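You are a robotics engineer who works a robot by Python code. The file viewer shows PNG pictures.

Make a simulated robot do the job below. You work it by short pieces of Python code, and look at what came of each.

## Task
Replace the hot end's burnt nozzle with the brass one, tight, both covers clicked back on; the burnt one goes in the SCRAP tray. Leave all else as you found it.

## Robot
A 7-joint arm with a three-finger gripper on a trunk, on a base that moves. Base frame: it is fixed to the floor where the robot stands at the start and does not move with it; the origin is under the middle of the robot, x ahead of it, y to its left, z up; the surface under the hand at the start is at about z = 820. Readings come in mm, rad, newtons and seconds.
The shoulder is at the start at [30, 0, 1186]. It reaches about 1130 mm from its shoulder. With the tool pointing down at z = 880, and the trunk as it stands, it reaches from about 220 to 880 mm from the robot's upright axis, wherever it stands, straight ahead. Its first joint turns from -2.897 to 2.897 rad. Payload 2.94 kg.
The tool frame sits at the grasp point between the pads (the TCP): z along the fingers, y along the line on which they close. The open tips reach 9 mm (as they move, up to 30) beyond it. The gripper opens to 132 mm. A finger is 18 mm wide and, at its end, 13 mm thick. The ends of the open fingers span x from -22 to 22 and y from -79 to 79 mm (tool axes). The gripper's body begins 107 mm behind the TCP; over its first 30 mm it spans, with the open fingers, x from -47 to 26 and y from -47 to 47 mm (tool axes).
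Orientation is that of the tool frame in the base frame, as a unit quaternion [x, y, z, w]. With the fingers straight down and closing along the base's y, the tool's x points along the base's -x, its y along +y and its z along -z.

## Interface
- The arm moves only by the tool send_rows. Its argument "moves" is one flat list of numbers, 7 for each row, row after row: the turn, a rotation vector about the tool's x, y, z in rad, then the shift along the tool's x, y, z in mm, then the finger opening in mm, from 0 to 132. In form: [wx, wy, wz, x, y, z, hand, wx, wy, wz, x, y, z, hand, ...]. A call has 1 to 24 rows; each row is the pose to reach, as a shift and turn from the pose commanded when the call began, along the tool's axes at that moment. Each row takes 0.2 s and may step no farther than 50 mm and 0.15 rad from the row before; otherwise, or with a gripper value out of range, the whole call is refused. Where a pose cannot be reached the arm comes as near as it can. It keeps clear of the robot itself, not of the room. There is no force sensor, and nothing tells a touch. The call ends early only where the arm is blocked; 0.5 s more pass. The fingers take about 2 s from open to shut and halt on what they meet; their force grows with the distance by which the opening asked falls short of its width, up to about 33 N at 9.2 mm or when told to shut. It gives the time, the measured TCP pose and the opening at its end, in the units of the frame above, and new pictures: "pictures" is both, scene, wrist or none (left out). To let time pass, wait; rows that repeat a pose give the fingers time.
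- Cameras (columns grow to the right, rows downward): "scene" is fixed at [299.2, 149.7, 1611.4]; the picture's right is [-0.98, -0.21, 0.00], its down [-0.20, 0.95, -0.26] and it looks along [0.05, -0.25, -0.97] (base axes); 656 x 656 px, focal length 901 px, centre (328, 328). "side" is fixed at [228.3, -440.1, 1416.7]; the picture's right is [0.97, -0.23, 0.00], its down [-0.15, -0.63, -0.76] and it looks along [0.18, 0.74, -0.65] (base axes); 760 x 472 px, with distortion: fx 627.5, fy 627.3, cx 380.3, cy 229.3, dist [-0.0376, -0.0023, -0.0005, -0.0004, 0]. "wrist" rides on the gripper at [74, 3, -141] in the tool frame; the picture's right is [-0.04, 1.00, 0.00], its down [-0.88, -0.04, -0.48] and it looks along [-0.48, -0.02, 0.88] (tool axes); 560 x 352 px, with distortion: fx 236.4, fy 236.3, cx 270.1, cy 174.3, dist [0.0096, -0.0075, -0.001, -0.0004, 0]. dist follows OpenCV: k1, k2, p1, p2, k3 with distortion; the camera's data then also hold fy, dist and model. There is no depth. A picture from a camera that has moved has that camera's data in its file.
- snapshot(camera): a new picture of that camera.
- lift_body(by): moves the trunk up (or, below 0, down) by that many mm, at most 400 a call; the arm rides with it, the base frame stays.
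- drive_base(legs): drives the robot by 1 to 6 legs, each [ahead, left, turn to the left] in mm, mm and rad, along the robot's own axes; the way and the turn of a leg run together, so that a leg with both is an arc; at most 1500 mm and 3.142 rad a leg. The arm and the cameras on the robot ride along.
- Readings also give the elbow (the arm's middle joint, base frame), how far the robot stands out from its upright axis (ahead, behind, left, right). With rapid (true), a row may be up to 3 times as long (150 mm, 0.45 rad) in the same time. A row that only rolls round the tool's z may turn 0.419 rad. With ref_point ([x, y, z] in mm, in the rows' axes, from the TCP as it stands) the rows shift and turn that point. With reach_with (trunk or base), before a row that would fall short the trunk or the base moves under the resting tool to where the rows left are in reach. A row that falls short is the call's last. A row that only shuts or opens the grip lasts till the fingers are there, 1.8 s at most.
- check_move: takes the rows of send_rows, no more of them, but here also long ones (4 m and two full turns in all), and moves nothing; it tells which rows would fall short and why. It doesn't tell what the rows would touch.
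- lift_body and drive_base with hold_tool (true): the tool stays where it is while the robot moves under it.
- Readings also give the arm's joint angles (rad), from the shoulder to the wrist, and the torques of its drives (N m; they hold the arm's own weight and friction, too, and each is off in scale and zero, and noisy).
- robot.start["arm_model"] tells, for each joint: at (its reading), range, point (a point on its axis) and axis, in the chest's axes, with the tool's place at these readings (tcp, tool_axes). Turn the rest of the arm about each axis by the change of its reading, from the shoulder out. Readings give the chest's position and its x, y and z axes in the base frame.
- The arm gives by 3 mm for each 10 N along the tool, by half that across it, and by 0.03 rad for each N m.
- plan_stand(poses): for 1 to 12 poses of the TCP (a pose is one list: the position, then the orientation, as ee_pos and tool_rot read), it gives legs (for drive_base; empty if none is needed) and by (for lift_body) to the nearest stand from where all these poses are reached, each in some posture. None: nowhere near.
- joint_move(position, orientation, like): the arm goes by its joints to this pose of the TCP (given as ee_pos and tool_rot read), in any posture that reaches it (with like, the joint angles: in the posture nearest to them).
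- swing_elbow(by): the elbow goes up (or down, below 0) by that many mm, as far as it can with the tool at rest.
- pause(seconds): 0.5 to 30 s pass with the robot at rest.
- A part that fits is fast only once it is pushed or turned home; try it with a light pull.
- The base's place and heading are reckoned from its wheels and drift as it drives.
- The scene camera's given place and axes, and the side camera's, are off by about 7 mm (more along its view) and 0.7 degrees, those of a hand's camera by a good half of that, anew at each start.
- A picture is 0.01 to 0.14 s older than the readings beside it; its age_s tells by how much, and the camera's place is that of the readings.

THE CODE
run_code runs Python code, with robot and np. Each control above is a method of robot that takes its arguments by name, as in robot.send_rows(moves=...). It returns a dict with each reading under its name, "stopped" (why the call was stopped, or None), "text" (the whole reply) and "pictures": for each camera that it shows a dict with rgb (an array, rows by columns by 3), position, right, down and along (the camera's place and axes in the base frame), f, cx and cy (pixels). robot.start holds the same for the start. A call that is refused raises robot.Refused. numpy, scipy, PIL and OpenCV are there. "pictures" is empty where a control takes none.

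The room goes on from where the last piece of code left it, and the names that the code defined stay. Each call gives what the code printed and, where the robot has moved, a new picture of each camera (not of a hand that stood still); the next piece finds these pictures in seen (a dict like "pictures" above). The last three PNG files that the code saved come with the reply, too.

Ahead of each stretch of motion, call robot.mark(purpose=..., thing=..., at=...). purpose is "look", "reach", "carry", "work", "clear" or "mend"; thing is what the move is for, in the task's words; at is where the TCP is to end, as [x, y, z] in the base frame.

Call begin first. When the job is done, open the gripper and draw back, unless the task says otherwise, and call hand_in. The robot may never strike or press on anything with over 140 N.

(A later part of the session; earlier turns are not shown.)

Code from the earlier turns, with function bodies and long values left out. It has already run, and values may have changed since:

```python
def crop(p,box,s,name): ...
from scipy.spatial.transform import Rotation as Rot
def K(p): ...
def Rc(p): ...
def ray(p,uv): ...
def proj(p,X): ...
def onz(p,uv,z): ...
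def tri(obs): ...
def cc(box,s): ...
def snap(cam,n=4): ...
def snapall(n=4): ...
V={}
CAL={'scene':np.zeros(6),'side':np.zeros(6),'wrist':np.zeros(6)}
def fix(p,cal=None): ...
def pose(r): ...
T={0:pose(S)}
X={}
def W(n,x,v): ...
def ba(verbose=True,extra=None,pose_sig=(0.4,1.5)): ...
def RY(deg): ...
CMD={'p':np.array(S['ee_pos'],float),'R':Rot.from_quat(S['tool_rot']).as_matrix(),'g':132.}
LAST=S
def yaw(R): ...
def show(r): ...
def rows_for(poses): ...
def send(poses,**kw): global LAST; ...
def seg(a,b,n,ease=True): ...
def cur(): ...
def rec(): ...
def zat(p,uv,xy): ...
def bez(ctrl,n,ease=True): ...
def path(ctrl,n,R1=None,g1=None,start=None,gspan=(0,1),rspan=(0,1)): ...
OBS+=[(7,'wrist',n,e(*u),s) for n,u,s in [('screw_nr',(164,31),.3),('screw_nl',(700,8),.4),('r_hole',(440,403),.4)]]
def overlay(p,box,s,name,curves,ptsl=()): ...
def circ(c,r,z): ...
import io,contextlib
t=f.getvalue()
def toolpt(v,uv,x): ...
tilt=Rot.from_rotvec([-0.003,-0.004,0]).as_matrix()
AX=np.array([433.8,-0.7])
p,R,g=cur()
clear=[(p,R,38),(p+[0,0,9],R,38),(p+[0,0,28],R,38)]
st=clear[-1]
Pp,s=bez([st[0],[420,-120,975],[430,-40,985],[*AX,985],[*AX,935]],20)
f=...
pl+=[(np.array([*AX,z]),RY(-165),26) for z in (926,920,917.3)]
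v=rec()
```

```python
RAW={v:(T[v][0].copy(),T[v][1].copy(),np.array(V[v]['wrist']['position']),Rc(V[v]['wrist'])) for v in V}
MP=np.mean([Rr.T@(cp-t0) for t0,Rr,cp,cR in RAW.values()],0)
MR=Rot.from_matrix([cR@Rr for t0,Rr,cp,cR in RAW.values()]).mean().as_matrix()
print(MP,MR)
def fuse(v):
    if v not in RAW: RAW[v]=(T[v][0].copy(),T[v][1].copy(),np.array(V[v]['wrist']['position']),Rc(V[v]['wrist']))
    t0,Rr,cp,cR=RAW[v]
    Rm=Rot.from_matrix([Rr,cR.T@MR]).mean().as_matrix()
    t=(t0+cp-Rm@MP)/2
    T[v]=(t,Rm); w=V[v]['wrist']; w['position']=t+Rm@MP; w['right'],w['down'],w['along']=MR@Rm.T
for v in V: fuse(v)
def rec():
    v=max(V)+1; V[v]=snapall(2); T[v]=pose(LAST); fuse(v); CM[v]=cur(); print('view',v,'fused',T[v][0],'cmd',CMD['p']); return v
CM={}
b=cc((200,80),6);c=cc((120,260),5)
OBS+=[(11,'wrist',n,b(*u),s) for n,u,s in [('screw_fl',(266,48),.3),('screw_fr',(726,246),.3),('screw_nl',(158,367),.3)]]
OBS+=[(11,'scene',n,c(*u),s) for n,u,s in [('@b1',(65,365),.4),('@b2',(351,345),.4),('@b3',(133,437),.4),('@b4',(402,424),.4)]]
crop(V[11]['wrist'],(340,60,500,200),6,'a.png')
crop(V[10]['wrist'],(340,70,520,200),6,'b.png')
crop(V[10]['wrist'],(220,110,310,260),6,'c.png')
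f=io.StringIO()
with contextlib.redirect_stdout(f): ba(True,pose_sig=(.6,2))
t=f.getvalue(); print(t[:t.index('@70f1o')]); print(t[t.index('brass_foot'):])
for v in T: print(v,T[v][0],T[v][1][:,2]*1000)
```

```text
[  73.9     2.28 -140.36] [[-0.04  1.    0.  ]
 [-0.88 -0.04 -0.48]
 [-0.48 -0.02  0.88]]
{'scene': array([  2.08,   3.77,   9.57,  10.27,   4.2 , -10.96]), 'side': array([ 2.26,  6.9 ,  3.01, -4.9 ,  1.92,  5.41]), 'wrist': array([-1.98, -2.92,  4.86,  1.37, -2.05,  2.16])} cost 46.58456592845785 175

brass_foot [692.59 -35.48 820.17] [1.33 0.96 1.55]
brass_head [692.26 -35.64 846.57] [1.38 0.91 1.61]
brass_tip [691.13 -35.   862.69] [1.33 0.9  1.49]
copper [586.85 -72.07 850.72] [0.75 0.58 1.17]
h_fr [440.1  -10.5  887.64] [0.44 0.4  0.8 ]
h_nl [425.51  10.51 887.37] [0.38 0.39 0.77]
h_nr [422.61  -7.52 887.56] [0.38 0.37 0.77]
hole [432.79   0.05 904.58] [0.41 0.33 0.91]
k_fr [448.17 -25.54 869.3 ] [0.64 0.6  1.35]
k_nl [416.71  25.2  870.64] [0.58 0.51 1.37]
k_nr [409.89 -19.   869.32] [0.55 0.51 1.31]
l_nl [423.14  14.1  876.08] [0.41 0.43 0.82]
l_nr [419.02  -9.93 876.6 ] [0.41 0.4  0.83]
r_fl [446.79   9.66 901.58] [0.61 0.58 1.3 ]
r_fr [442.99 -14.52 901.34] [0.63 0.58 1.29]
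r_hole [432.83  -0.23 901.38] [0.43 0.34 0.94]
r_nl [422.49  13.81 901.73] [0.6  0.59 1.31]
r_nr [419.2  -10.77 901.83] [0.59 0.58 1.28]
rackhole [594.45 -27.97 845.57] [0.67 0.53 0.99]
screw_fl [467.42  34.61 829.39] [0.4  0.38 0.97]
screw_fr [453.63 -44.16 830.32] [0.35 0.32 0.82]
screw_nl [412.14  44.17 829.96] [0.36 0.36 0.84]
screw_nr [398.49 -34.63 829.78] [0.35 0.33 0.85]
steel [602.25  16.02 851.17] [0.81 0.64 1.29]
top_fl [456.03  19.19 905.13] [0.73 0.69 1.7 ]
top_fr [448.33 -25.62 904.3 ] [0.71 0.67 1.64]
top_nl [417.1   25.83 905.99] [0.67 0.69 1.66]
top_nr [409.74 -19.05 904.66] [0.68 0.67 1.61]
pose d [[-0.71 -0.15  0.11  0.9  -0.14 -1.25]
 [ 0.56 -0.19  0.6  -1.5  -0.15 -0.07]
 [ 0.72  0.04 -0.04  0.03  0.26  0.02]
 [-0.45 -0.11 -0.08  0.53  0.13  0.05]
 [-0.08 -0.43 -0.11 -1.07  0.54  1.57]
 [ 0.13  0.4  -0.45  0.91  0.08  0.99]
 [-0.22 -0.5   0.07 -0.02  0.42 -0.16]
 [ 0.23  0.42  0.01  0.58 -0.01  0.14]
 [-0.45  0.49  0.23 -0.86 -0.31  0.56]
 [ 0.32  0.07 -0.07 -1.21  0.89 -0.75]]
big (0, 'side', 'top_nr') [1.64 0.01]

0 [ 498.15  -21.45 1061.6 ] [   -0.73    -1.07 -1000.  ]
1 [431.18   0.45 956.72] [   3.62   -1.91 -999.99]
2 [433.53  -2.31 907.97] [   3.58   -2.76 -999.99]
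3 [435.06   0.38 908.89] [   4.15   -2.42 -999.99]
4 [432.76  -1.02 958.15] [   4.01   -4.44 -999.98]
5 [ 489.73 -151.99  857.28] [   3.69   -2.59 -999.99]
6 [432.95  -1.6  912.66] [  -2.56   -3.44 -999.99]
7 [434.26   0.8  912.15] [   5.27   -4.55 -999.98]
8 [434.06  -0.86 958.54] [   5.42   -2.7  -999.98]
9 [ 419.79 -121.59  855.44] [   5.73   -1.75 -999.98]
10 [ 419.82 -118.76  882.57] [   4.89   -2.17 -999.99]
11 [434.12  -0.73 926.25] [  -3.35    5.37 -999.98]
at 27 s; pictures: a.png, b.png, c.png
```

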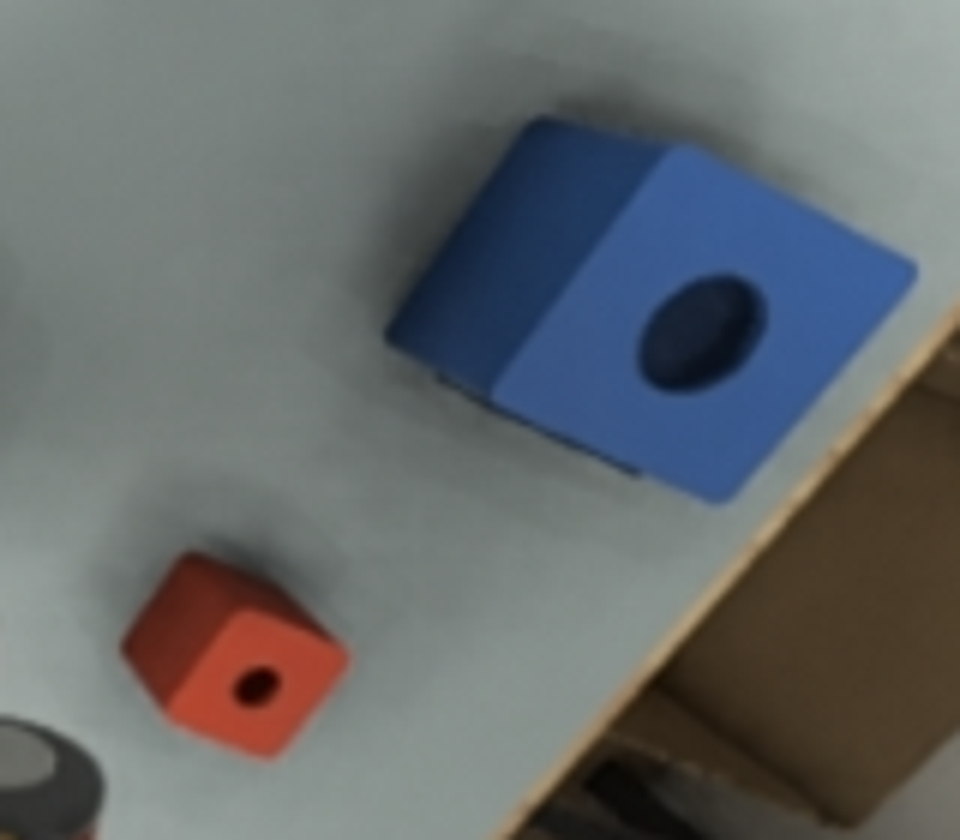

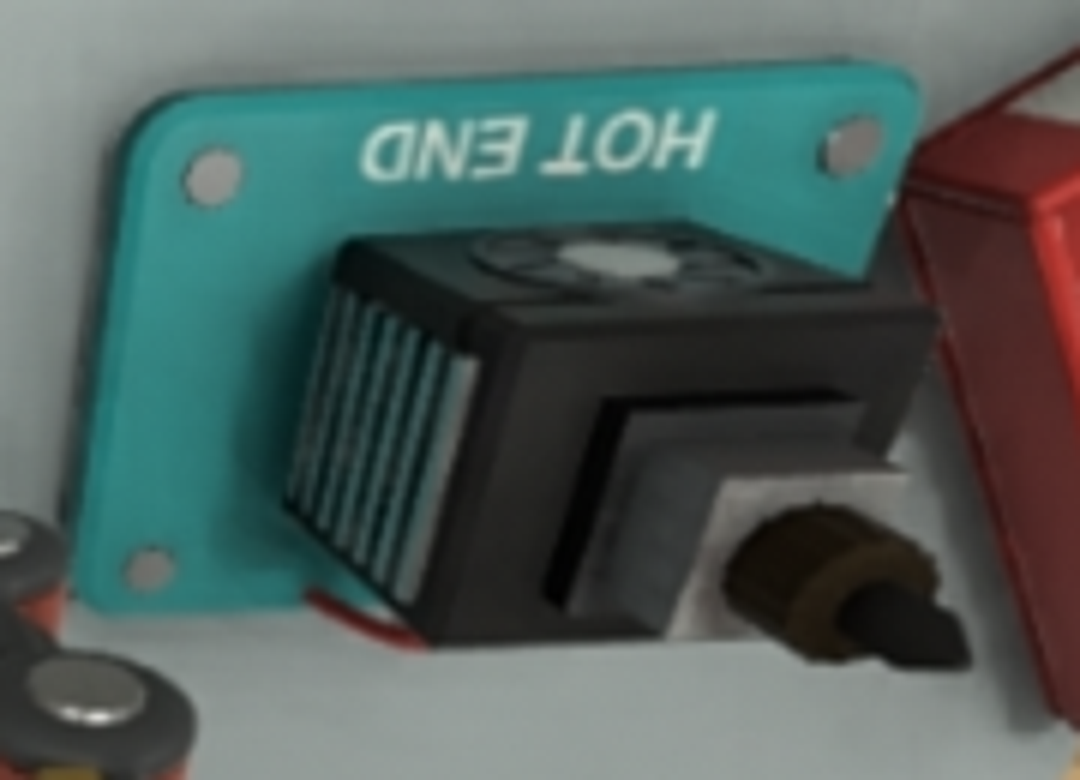

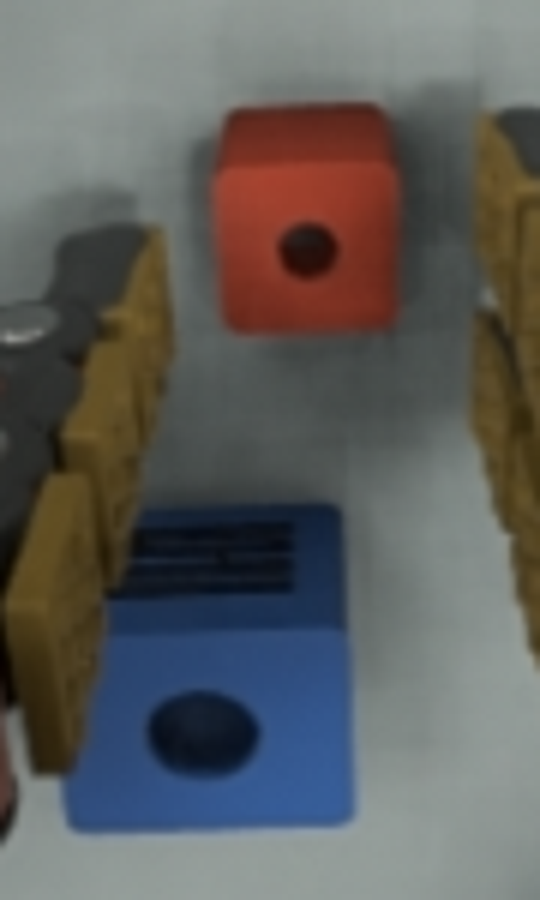

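```python
b=cc((340,70),6); a=cc((340,60),6); c=cc((220,110),6)
OBS+=[(10,'wrist',n,b(*u),s) for n,u,s in [('screw_nr',(213,177),.3),('screw_nl',(851,146),.3),('screw_fr',(149,570),.3),('h_nr',(720,478),.5),('h_nl',(910,468),.5),('h_fr',(664,640),.5)]]
OBS+=[(10,'wrist','redT',c(308,250),.4),(10,'wrist','blueT',c(204,734),.4),(11,'wrist','redT',a(257,686),.4),(11,'wrist','blueT',a(703,334),.4)]
AX=np.array([432.6,-0.1])
send([(np.array([*AX,z]),RY(-165),g) for z,g in ((921,24),(917.3,22),(917.3,0))])
v=rec()
crop(V[v]['side'],(420,240,520,380),7,'a.png')
def bright(p,gam=0.6):
    q=dict(p); q['rgb']=(255*(p['rgb']/255.)**gam).astype(np.uint8); return q
crop(bright(V[v]['wrist']),(220,100,330,210),8,'b.png')
```

```text
t 29.3 pos [434.2   0.2 914.8] yaw -165.1 zax [   -6.     3. -1000.] open 12.3 err [ 1.6  0.3 -2.5] stop None q [0.003, 0.07, 0.66, 1.997, 0.009, 0.414, 2.868] tq [1.69, -18.22, -16.62, -9.12, -0.26, 0.04, 0.18]
view 12 fused [434.06  -0.33 915.95] cmd [432.6  -0.1 917.3]
at 29 s; pictures: scene, wrist, side, a.png, b.png
```

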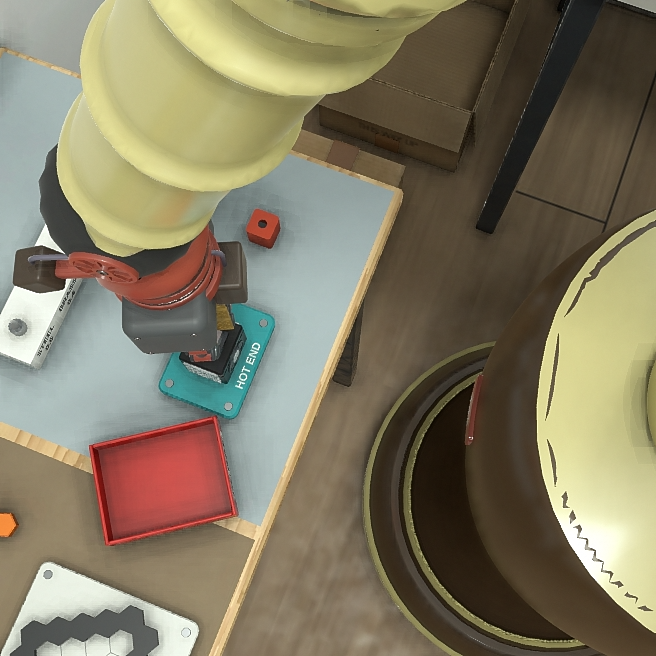

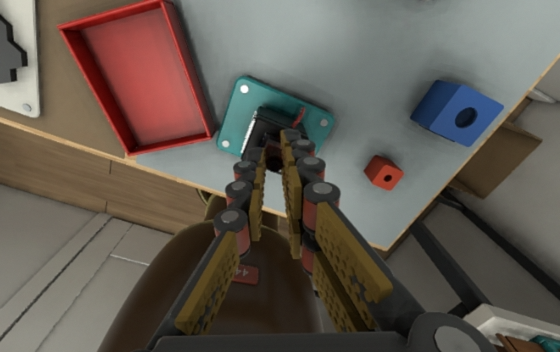

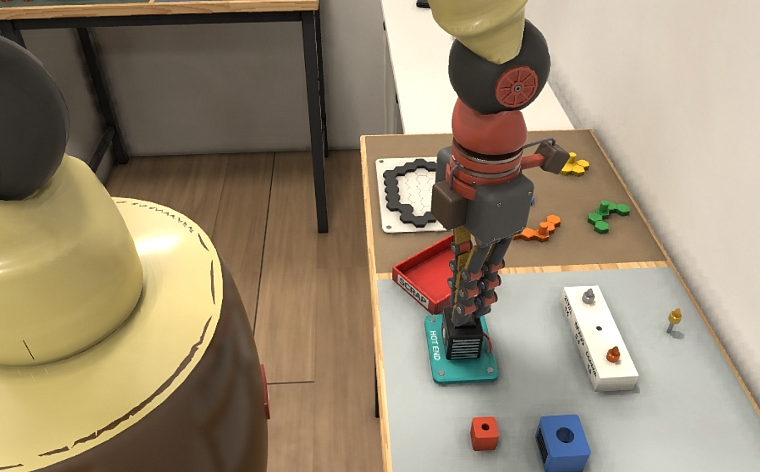

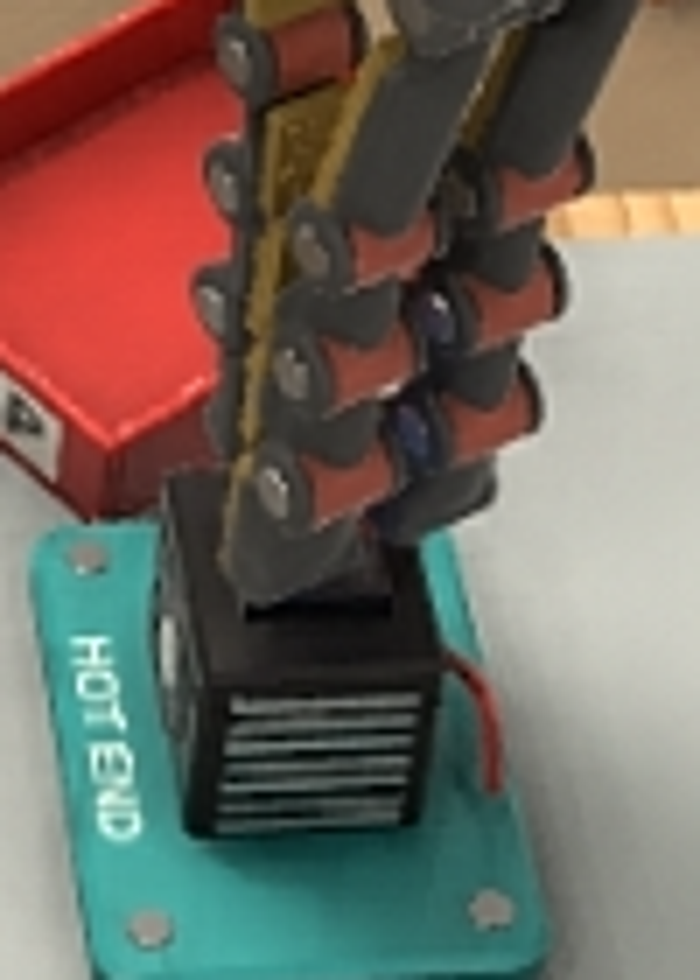

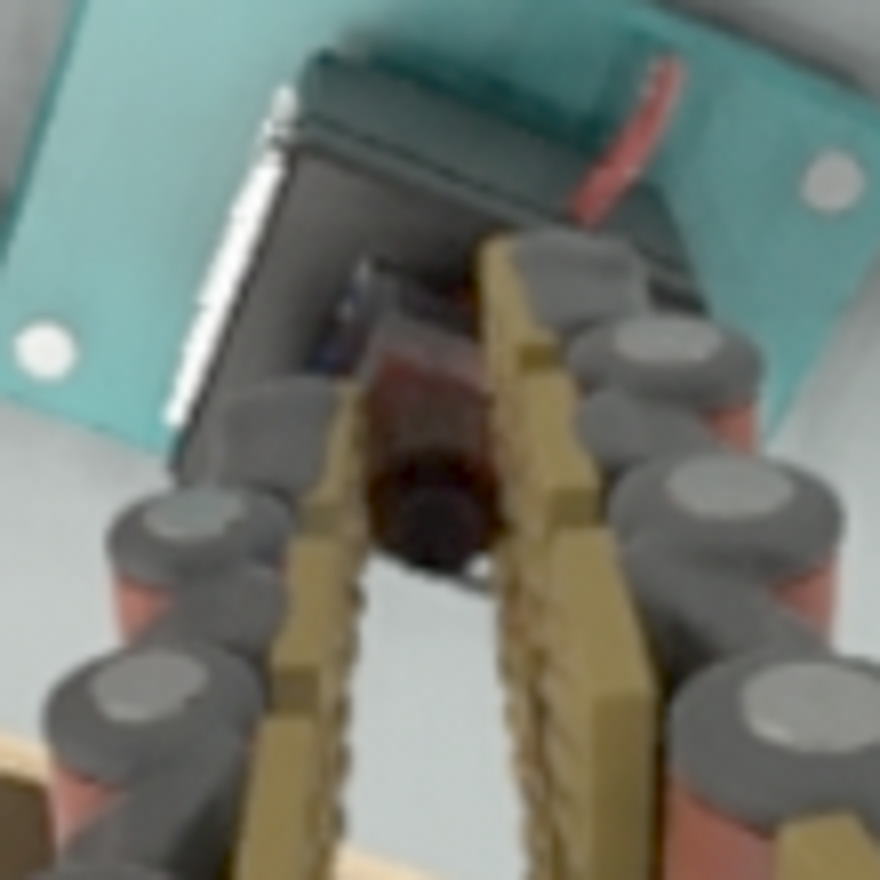

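```python
def roll(y0,y1,step=14,p=None,g=None):
    n=int(np.ceil(abs(y1-y0)/step)); p=CMD['p'] if p is None else p; g=CMD['g'] if g is None else g
    s=np.arange(1,n+1)/n; s=0.6*s+0.4*(3*s*s-2*s**3)
    return [(p.copy(),RY(y0+(y1-y0)*t),g) for t in s]
robot.mark(purpose='work',thing='burnt nozzle',at=[*AX,917.3])
send(roll(-165,-10))
v=rec()
crop(V[v]['side'],(420,240,520,380),7,'a.png')
crop(bright(V[v]['wrist']),(220,100,330,210),8,'b.png')
```

```text
t 32.3 pos [433.2  -1.1 917. ] yaw -10.1 zax [   -4.     0. -1000.] open 12.0 err [ 0.6 -1.  -0.3] stop None q [0.005, 0.063, 0.67, 1.993, 0.009, 0.415, 0.161] tq [-0.55, -18.61, -17.02, -9.71, 0.15, 0.03, 0.27]
view 13 fused [432.77  -0.91 916.9 ] cmd [432.6  -0.1 917.3]
at 32 s; pictures: scene, wrist, side, a.png, b.png
```

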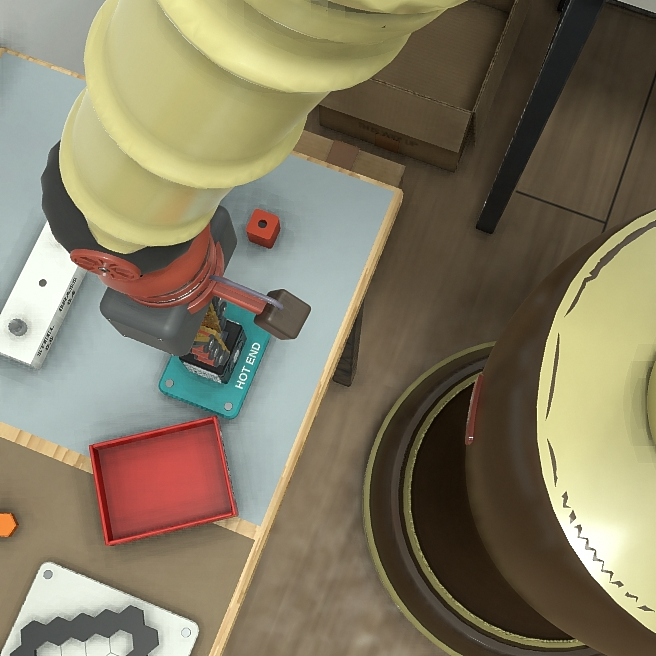

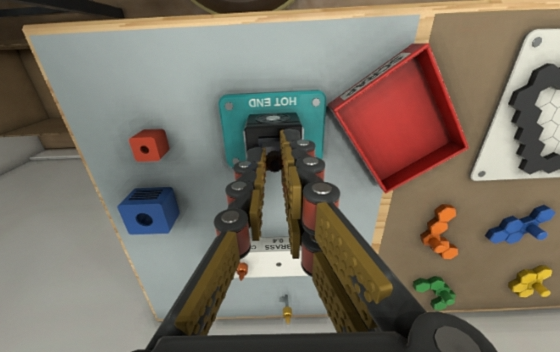

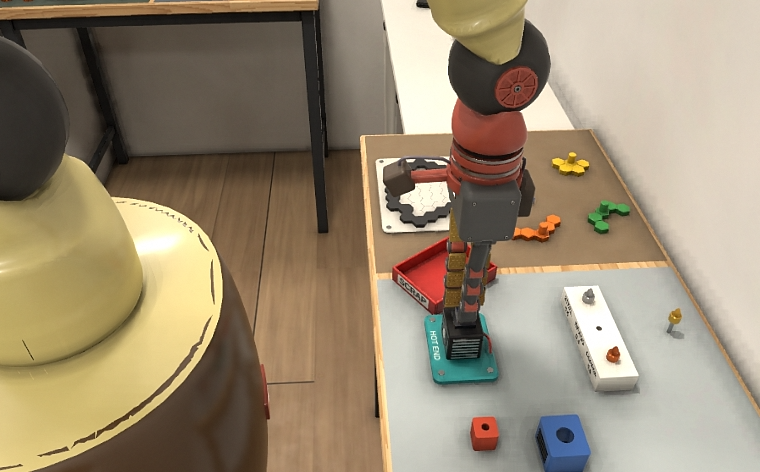

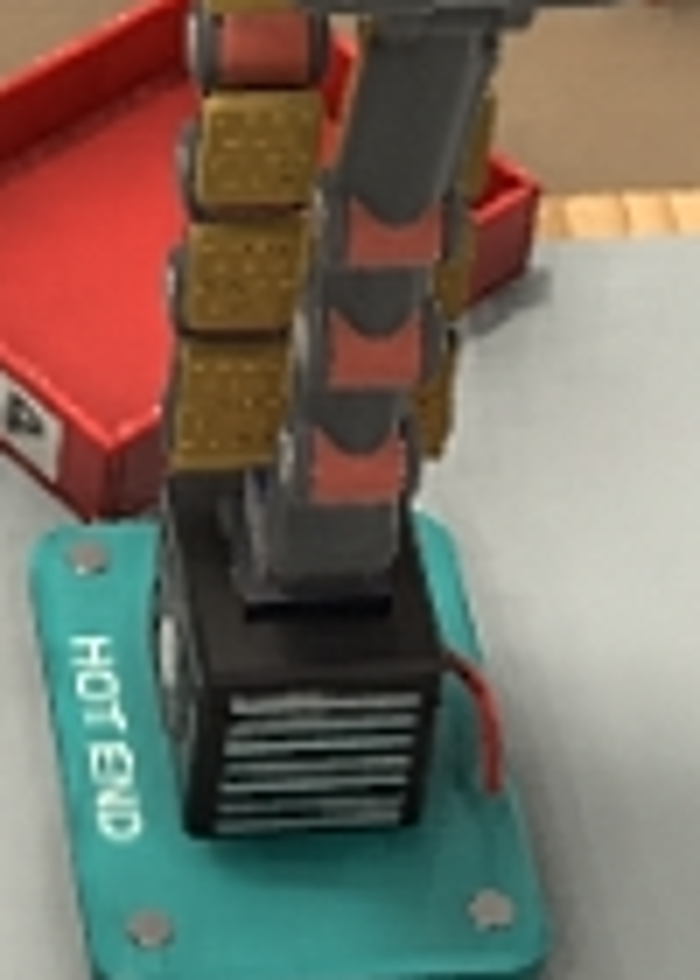

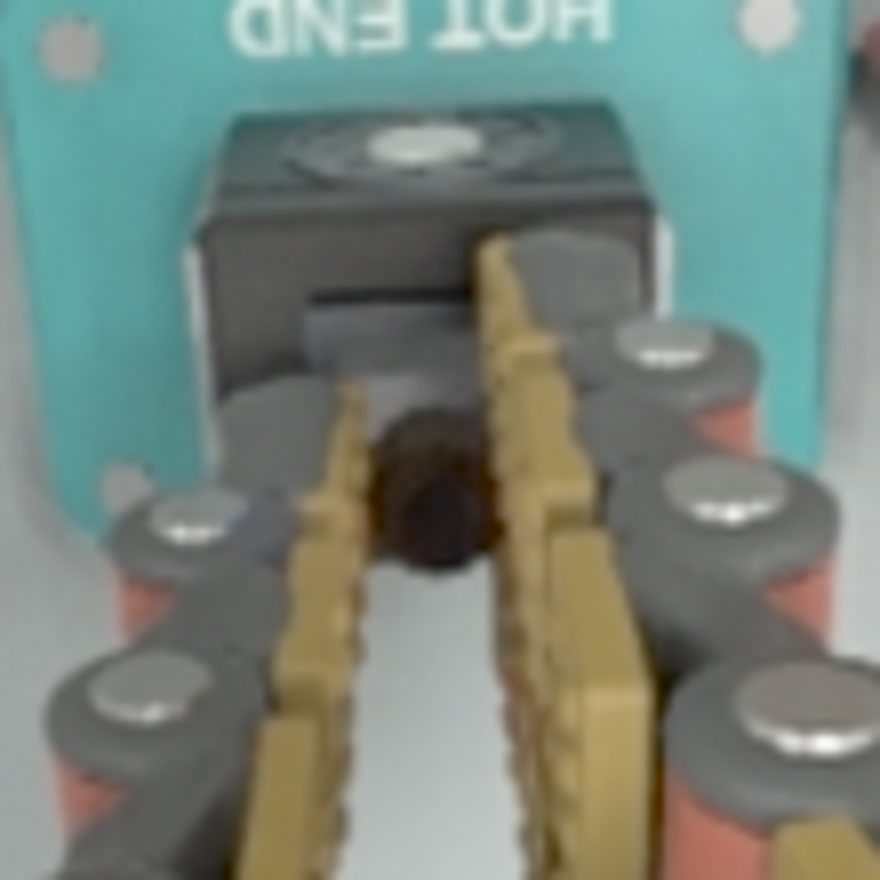

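```python
b=cc((220,100),8)
OBS+=[(13,'wrist',n,b(*u),s) for n,u,s in [('screw_nr',(73,50),.3),('screw_nl',(770,19),.3)]]
OBS+=[(12,'wrist',n,b(*u),s) for n,u,s in [('screw_fr',(832,182),.3),('screw_nl',(45,350),.3)]]
pl=roll(-10,166)
p=CMD['p'].copy()
pl+=[(p+[0,0,dz],RY(166),0) for dz in (2.5,5)]
send(pl)
v=rec()
crop(V[v]['side'],(420,240,520,380),7,'a.png')
crop(bright(V[v]['wrist']),(200,70,350,210),6,'b.png')
```

```text
t 35.6 pos [432.1   0.6 917.5] yaw 166.1 zax [   -2.     0. -1000.] open 12.0 err [-0.5  0.7 -4.8] stop None q [0.002, 0.051, 0.679, 1.991, 0.003, 0.417, -2.906] tq [2.0, -22.61, -19.35, -9.24, -0.27, 1.31, 0.24]
view 14 fused [431.74  -0.11 917.96] cmd [432.6  -0.1 922.3]
at 36 s; pictures: scene, wrist, side, a.png, b.png
```

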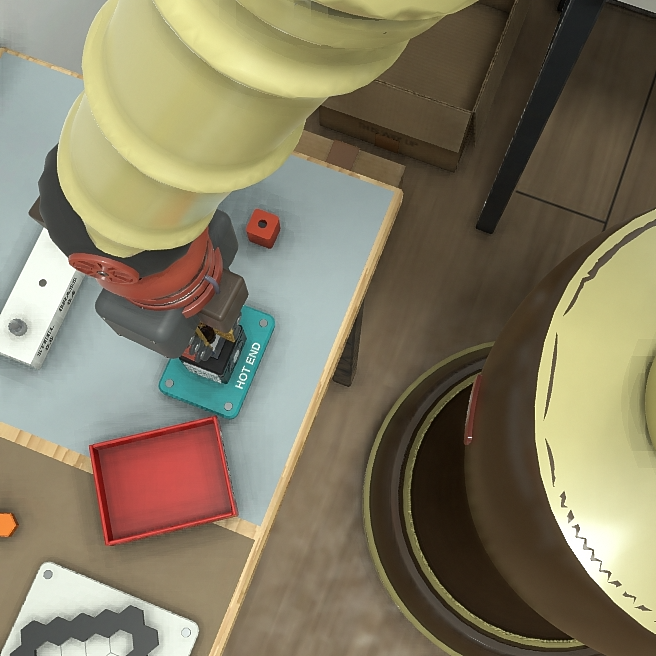

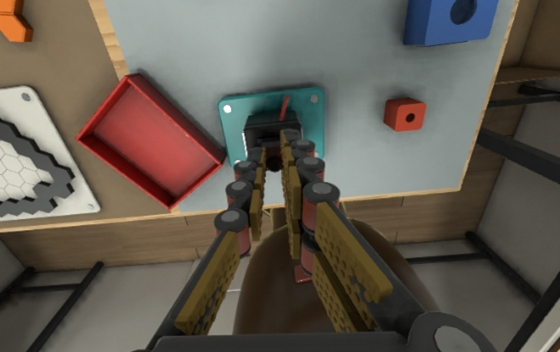

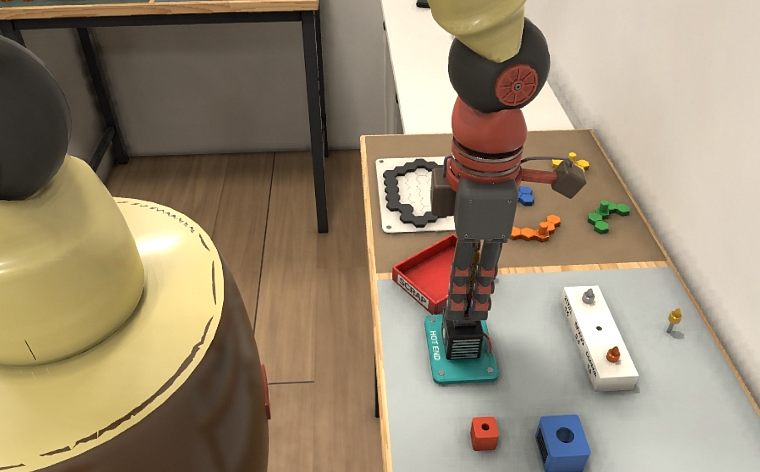

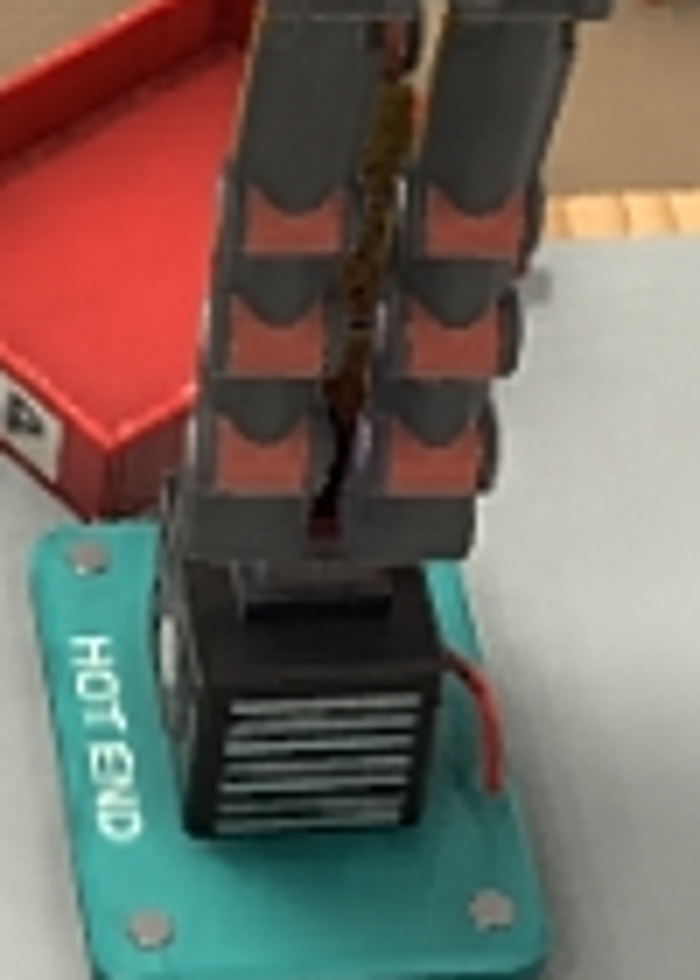

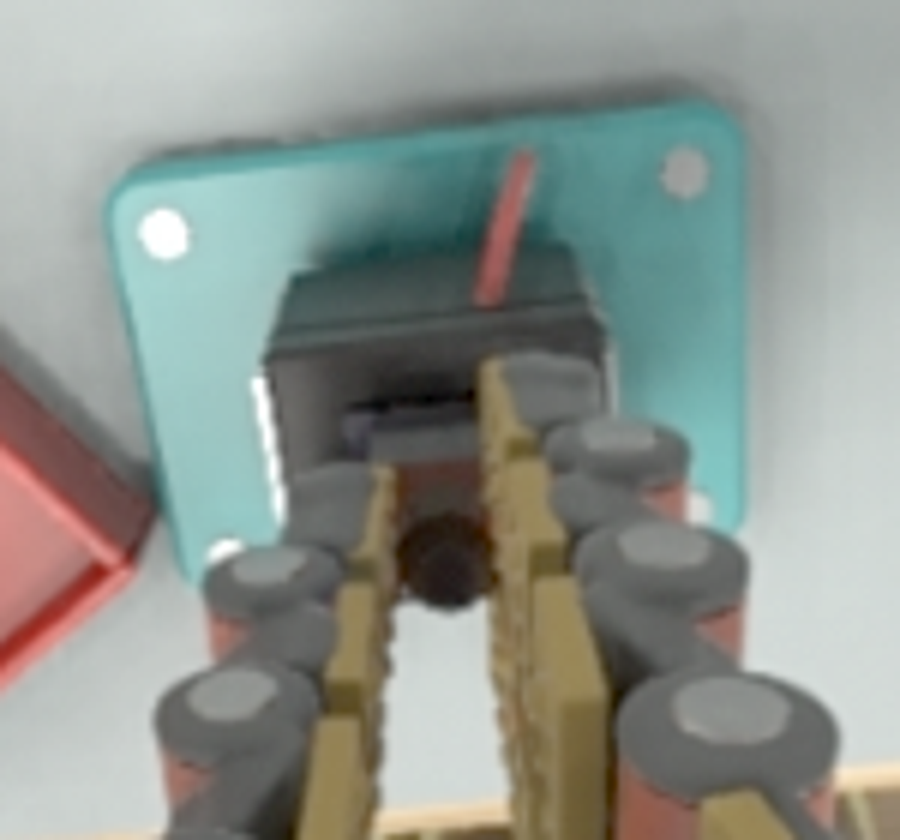

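```python
b=cc((200,70),6)
OBS+=[(14,'wrist',n,b(*u),s) for n,u,s in [('screw_fl',(164,234),.3),('screw_fr',(684,172),.3)]]
p=np.array([*AX,918.5])
send([(p,RY(166),0),(p,RY(166),22)]+roll(166,0,step=19,p=p,g=22))
v=rec()
crop(V[v]['side'],(420,240,520,380),7,'a.png')
crop(bright(V[v]['wrist']),(220,100,330,210),8,'b.png')
```

```text
t 38.7 pos [432.7  -0.7 918. ] yaw -0.0 zax [   -2.     0. -1000.] open 22.2 err [ 0.1 -0.6 -0.5] stop None q [0.005, 0.058, 0.677, 1.99, 0.005, 0.414, -0.009] tq [0.77, -17.72, -16.13, -8.81, -0.04, 0.22, 0.2]
view 15 fused [432.41  -0.76 917.75] cmd [432.6  -0.1 918.5]
at 39 s; pictures: scene, wrist, side, a.png, b.png
```

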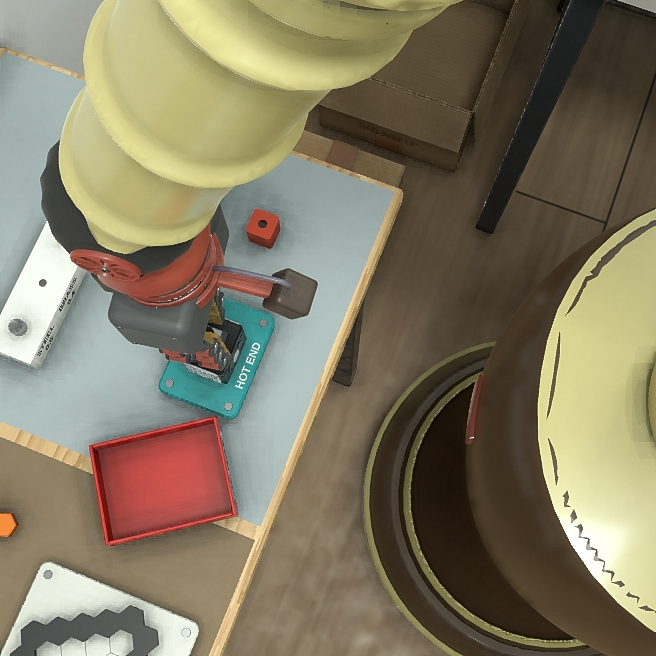

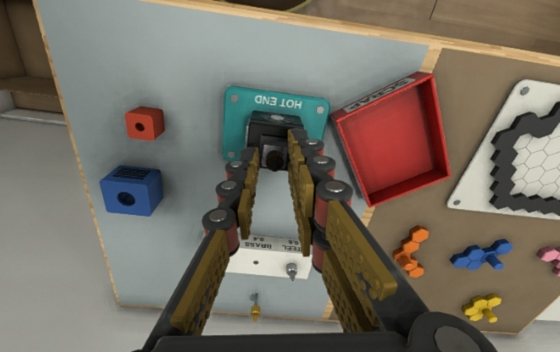

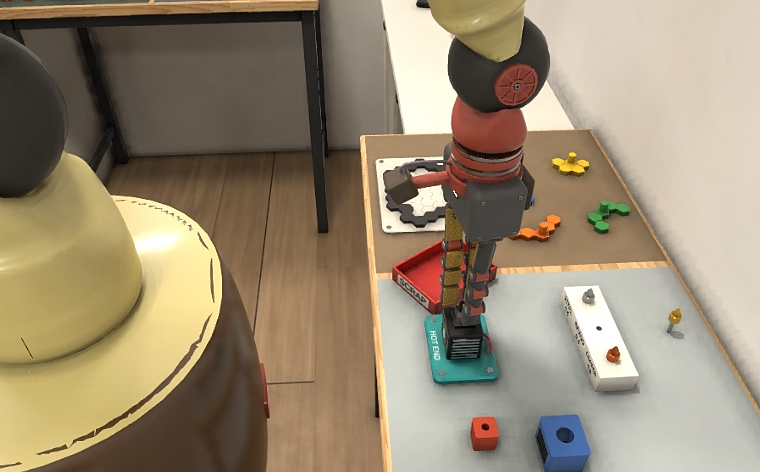

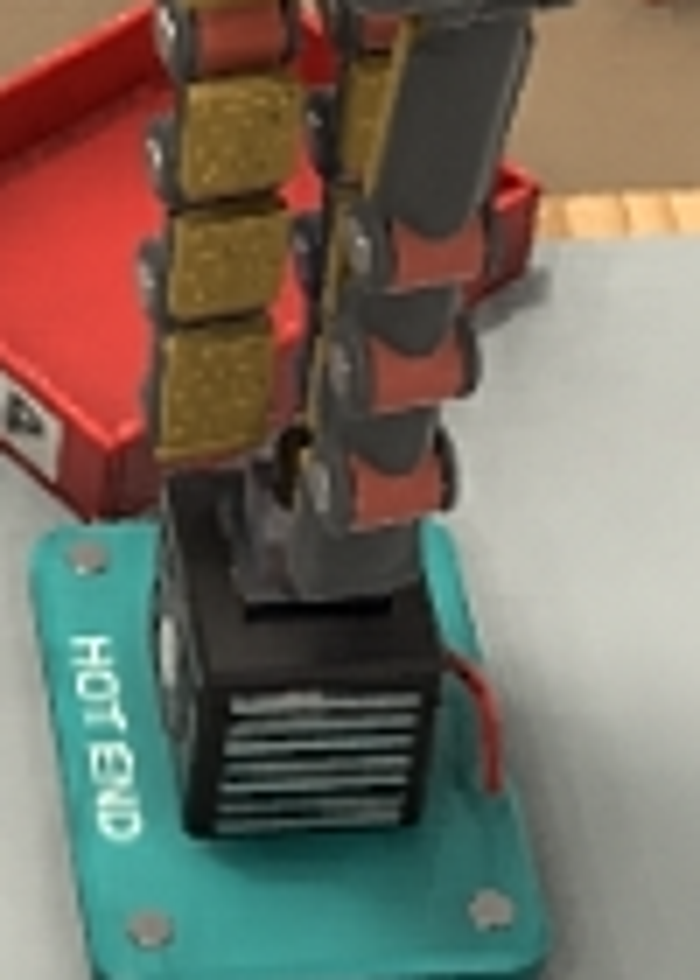

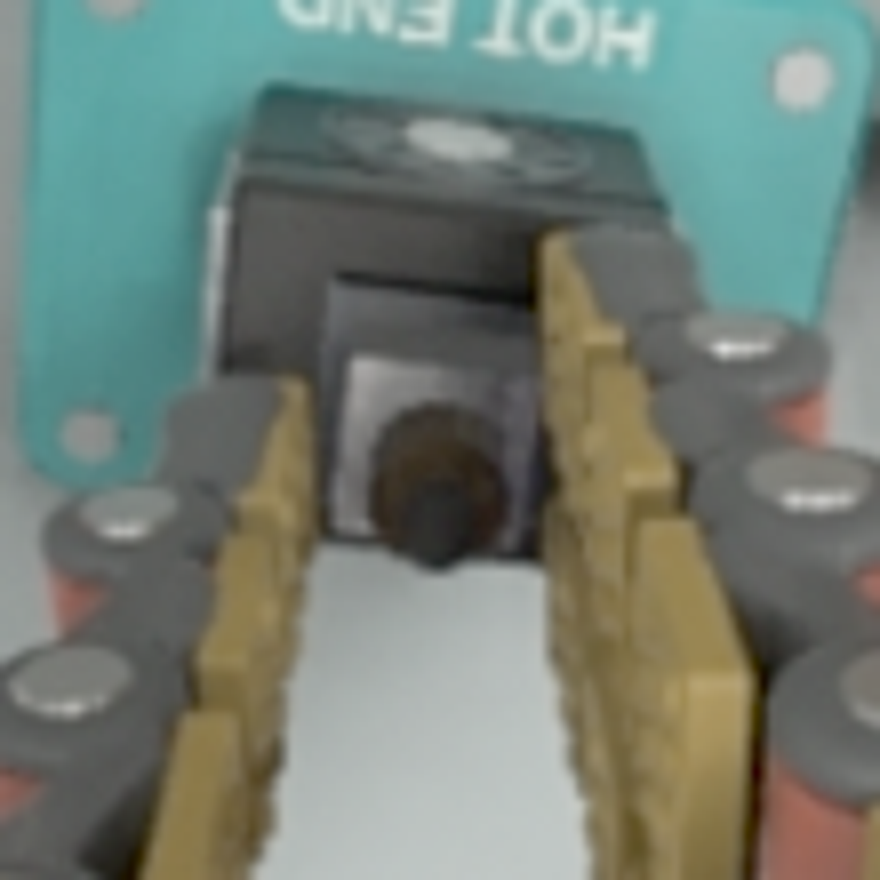

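```python
b=cc((220,100),8)
OBS+=[(15,'wrist',n,b(*u),s) for n,u,s in [('screw_fr',(89,436),.3),('screw_nl',(802,80),.3),('h_nr',(349,354),.5),('l_nr',(331,280),.5)]]
p=np.array([*AX,918.5])
send(roll(0,-165,step=19,p=p,g=22)+[(p,RY(-165),0)])
v=rec()
p2=p+[0,0,3]
send([(p2,RY(-160),0)]+roll(-160,-10,p=p2))
v=rec()
crop(V[v]['side'],(420,240,520,380),7,'a.png')
crop(bright(V[v]['wrist']),(220,100,330,210),8,'b.png')
```

```text
t 41.8 pos [432.9   1.  917.8] yaw -165.3 zax [   -2.     4. -1000.] open 12.6 err [ 0.3  1.1 -0.7] stop None q [0.005, 0.059, 0.679, 1.988, 0.014, 0.414, 2.868] tq [3.2, -18.8, -17.51, -10.24, -0.53, -0.04, 0.14]
view 16 fused [432.99  -0.02 917.88] cmd [432.6  -0.1 918.5]
t 44.6 pos [433.8  -0.4 918.5] yaw -9.9 zax [    0.     0. -1000.] open 12.6 err [ 1.2 -0.3 -3. ] stop None q [0.002, 0.049, 0.691, 1.983, -0.002, 0.415, 0.171] tq [-0.25, -21.55, -19.42, -10.18, 0.02, 0.36, 0.4]
view 17 fused [433.72   0.07 919.53] cmd [432.6  -0.1 921.5]
at 45 s; pictures: scene, wrist, side, a.png, b.png
```

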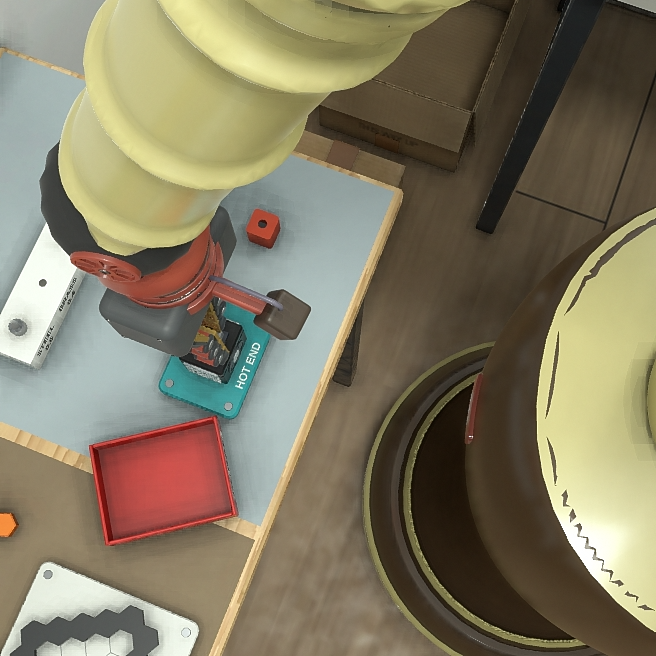

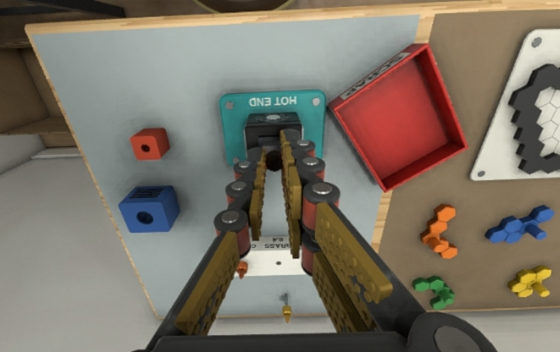

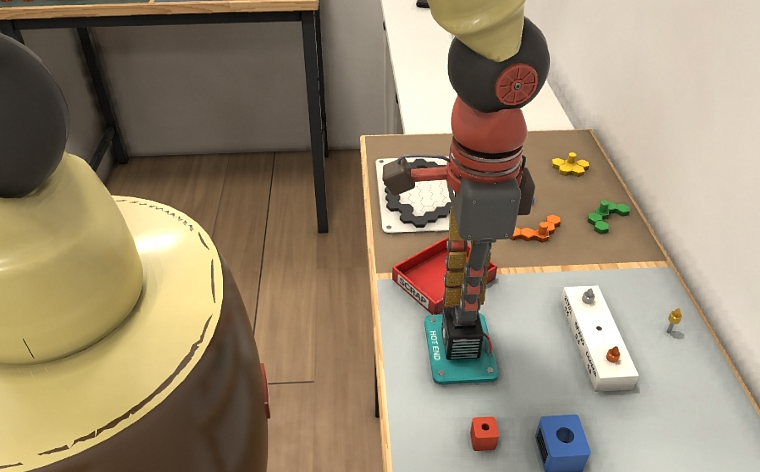

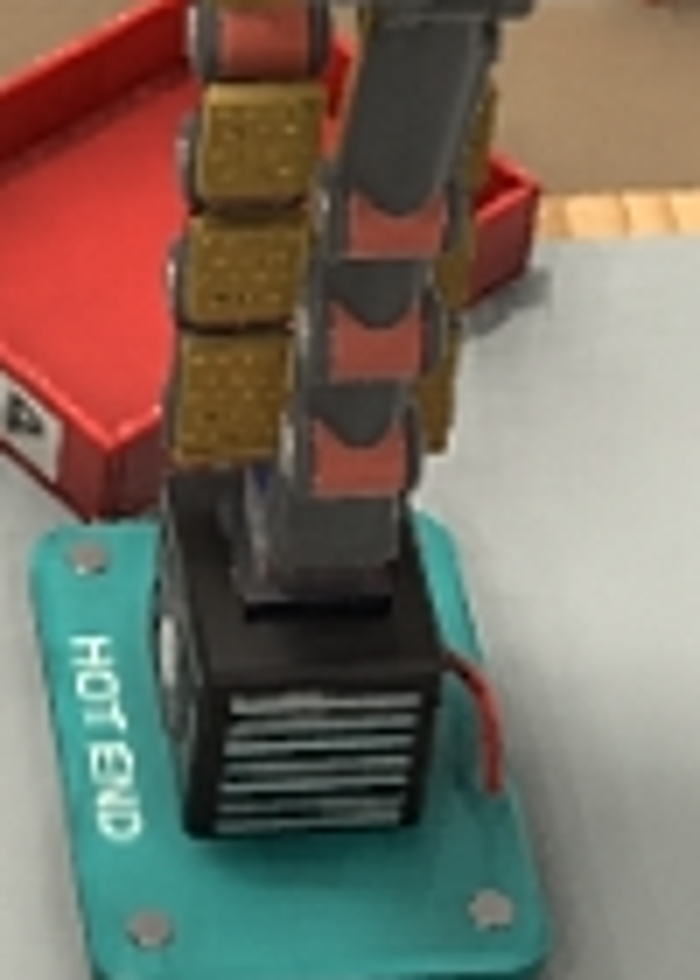

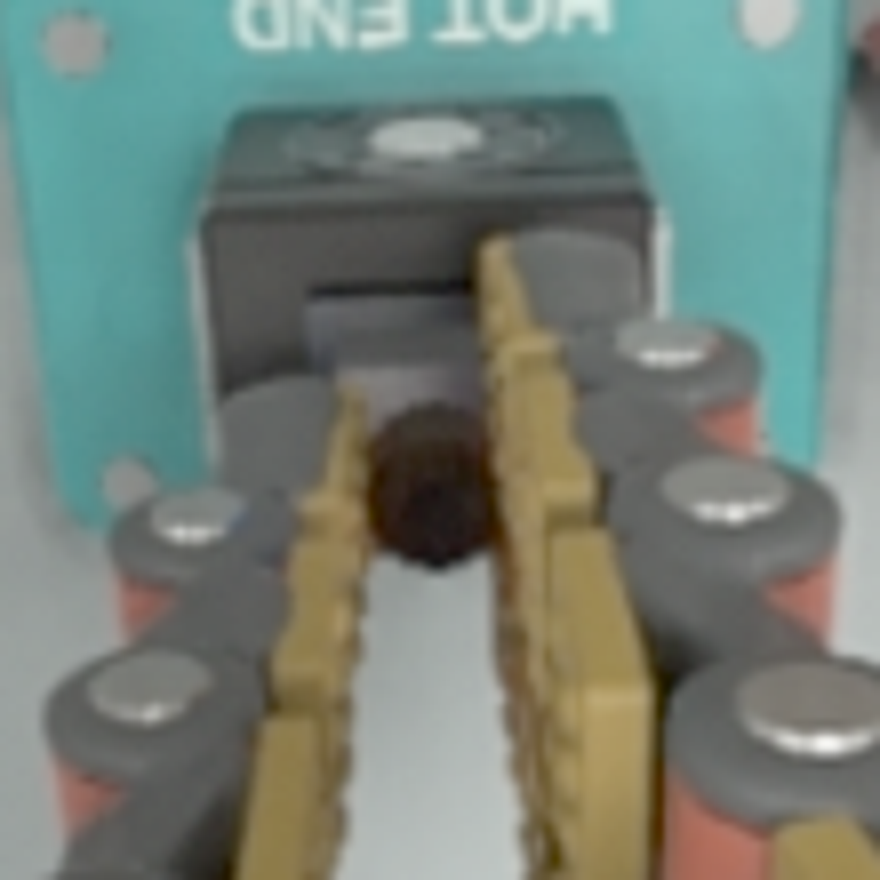

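```python
b=cc((220,100),8)
OBS+=[(17,'wrist',n,b(*u),s) for n,u,s in [('screw_nr',(76,44),.3),('screw_nl',(769,15),.3)]]
p2=np.array([*AX,923.])
send([(p2,RY(-4),0)]+roll(-4,80,p=p2))
v=rec()
held=CMD['p'][2]-T[v][0][2]>1.7
if held:
    send(roll(80,166,p=p2)); v=rec()
crop(V[v]['side'],(420,240,520,380),7,'a.png')
crop(bright(V[v]['wrist']),(220,100,330,210),8,'b.png')
```

```text
t 46.3 pos [434.3   0.8 918.5] yaw 80.2 zax [   -2.    -1. -1000.] open 12.6 err [ 1.7  0.9 -4.5] stop None q [0.0, 0.045, 0.695, 1.979, -0.003, 0.419, -1.396] tq [-0.2, -22.9, -21.87, -11.62, 0.26, 0.59, 0.29]
view 18 fused [433.41  -0.18 918.78] cmd [432.6  -0.1 923. ]
t 48.0 pos [433.3   0.9 918.7] yaw 166.1 zax [    0.     4. -1000.] open 12.6 err [ 0.7  1.  -4.3] stop None q [0.003, 0.04, 0.7, 1.977, 0.009, 0.421, -2.911] tq [1.49, -21.82, -20.24, -9.68, -0.4, 0.7, 0.34]
view 19 fused [433.21   0.28 919.03] cmd [432.6  -0.1 923. ]
at 48 s; pictures: scene, wrist, side, a.png, b.png
```

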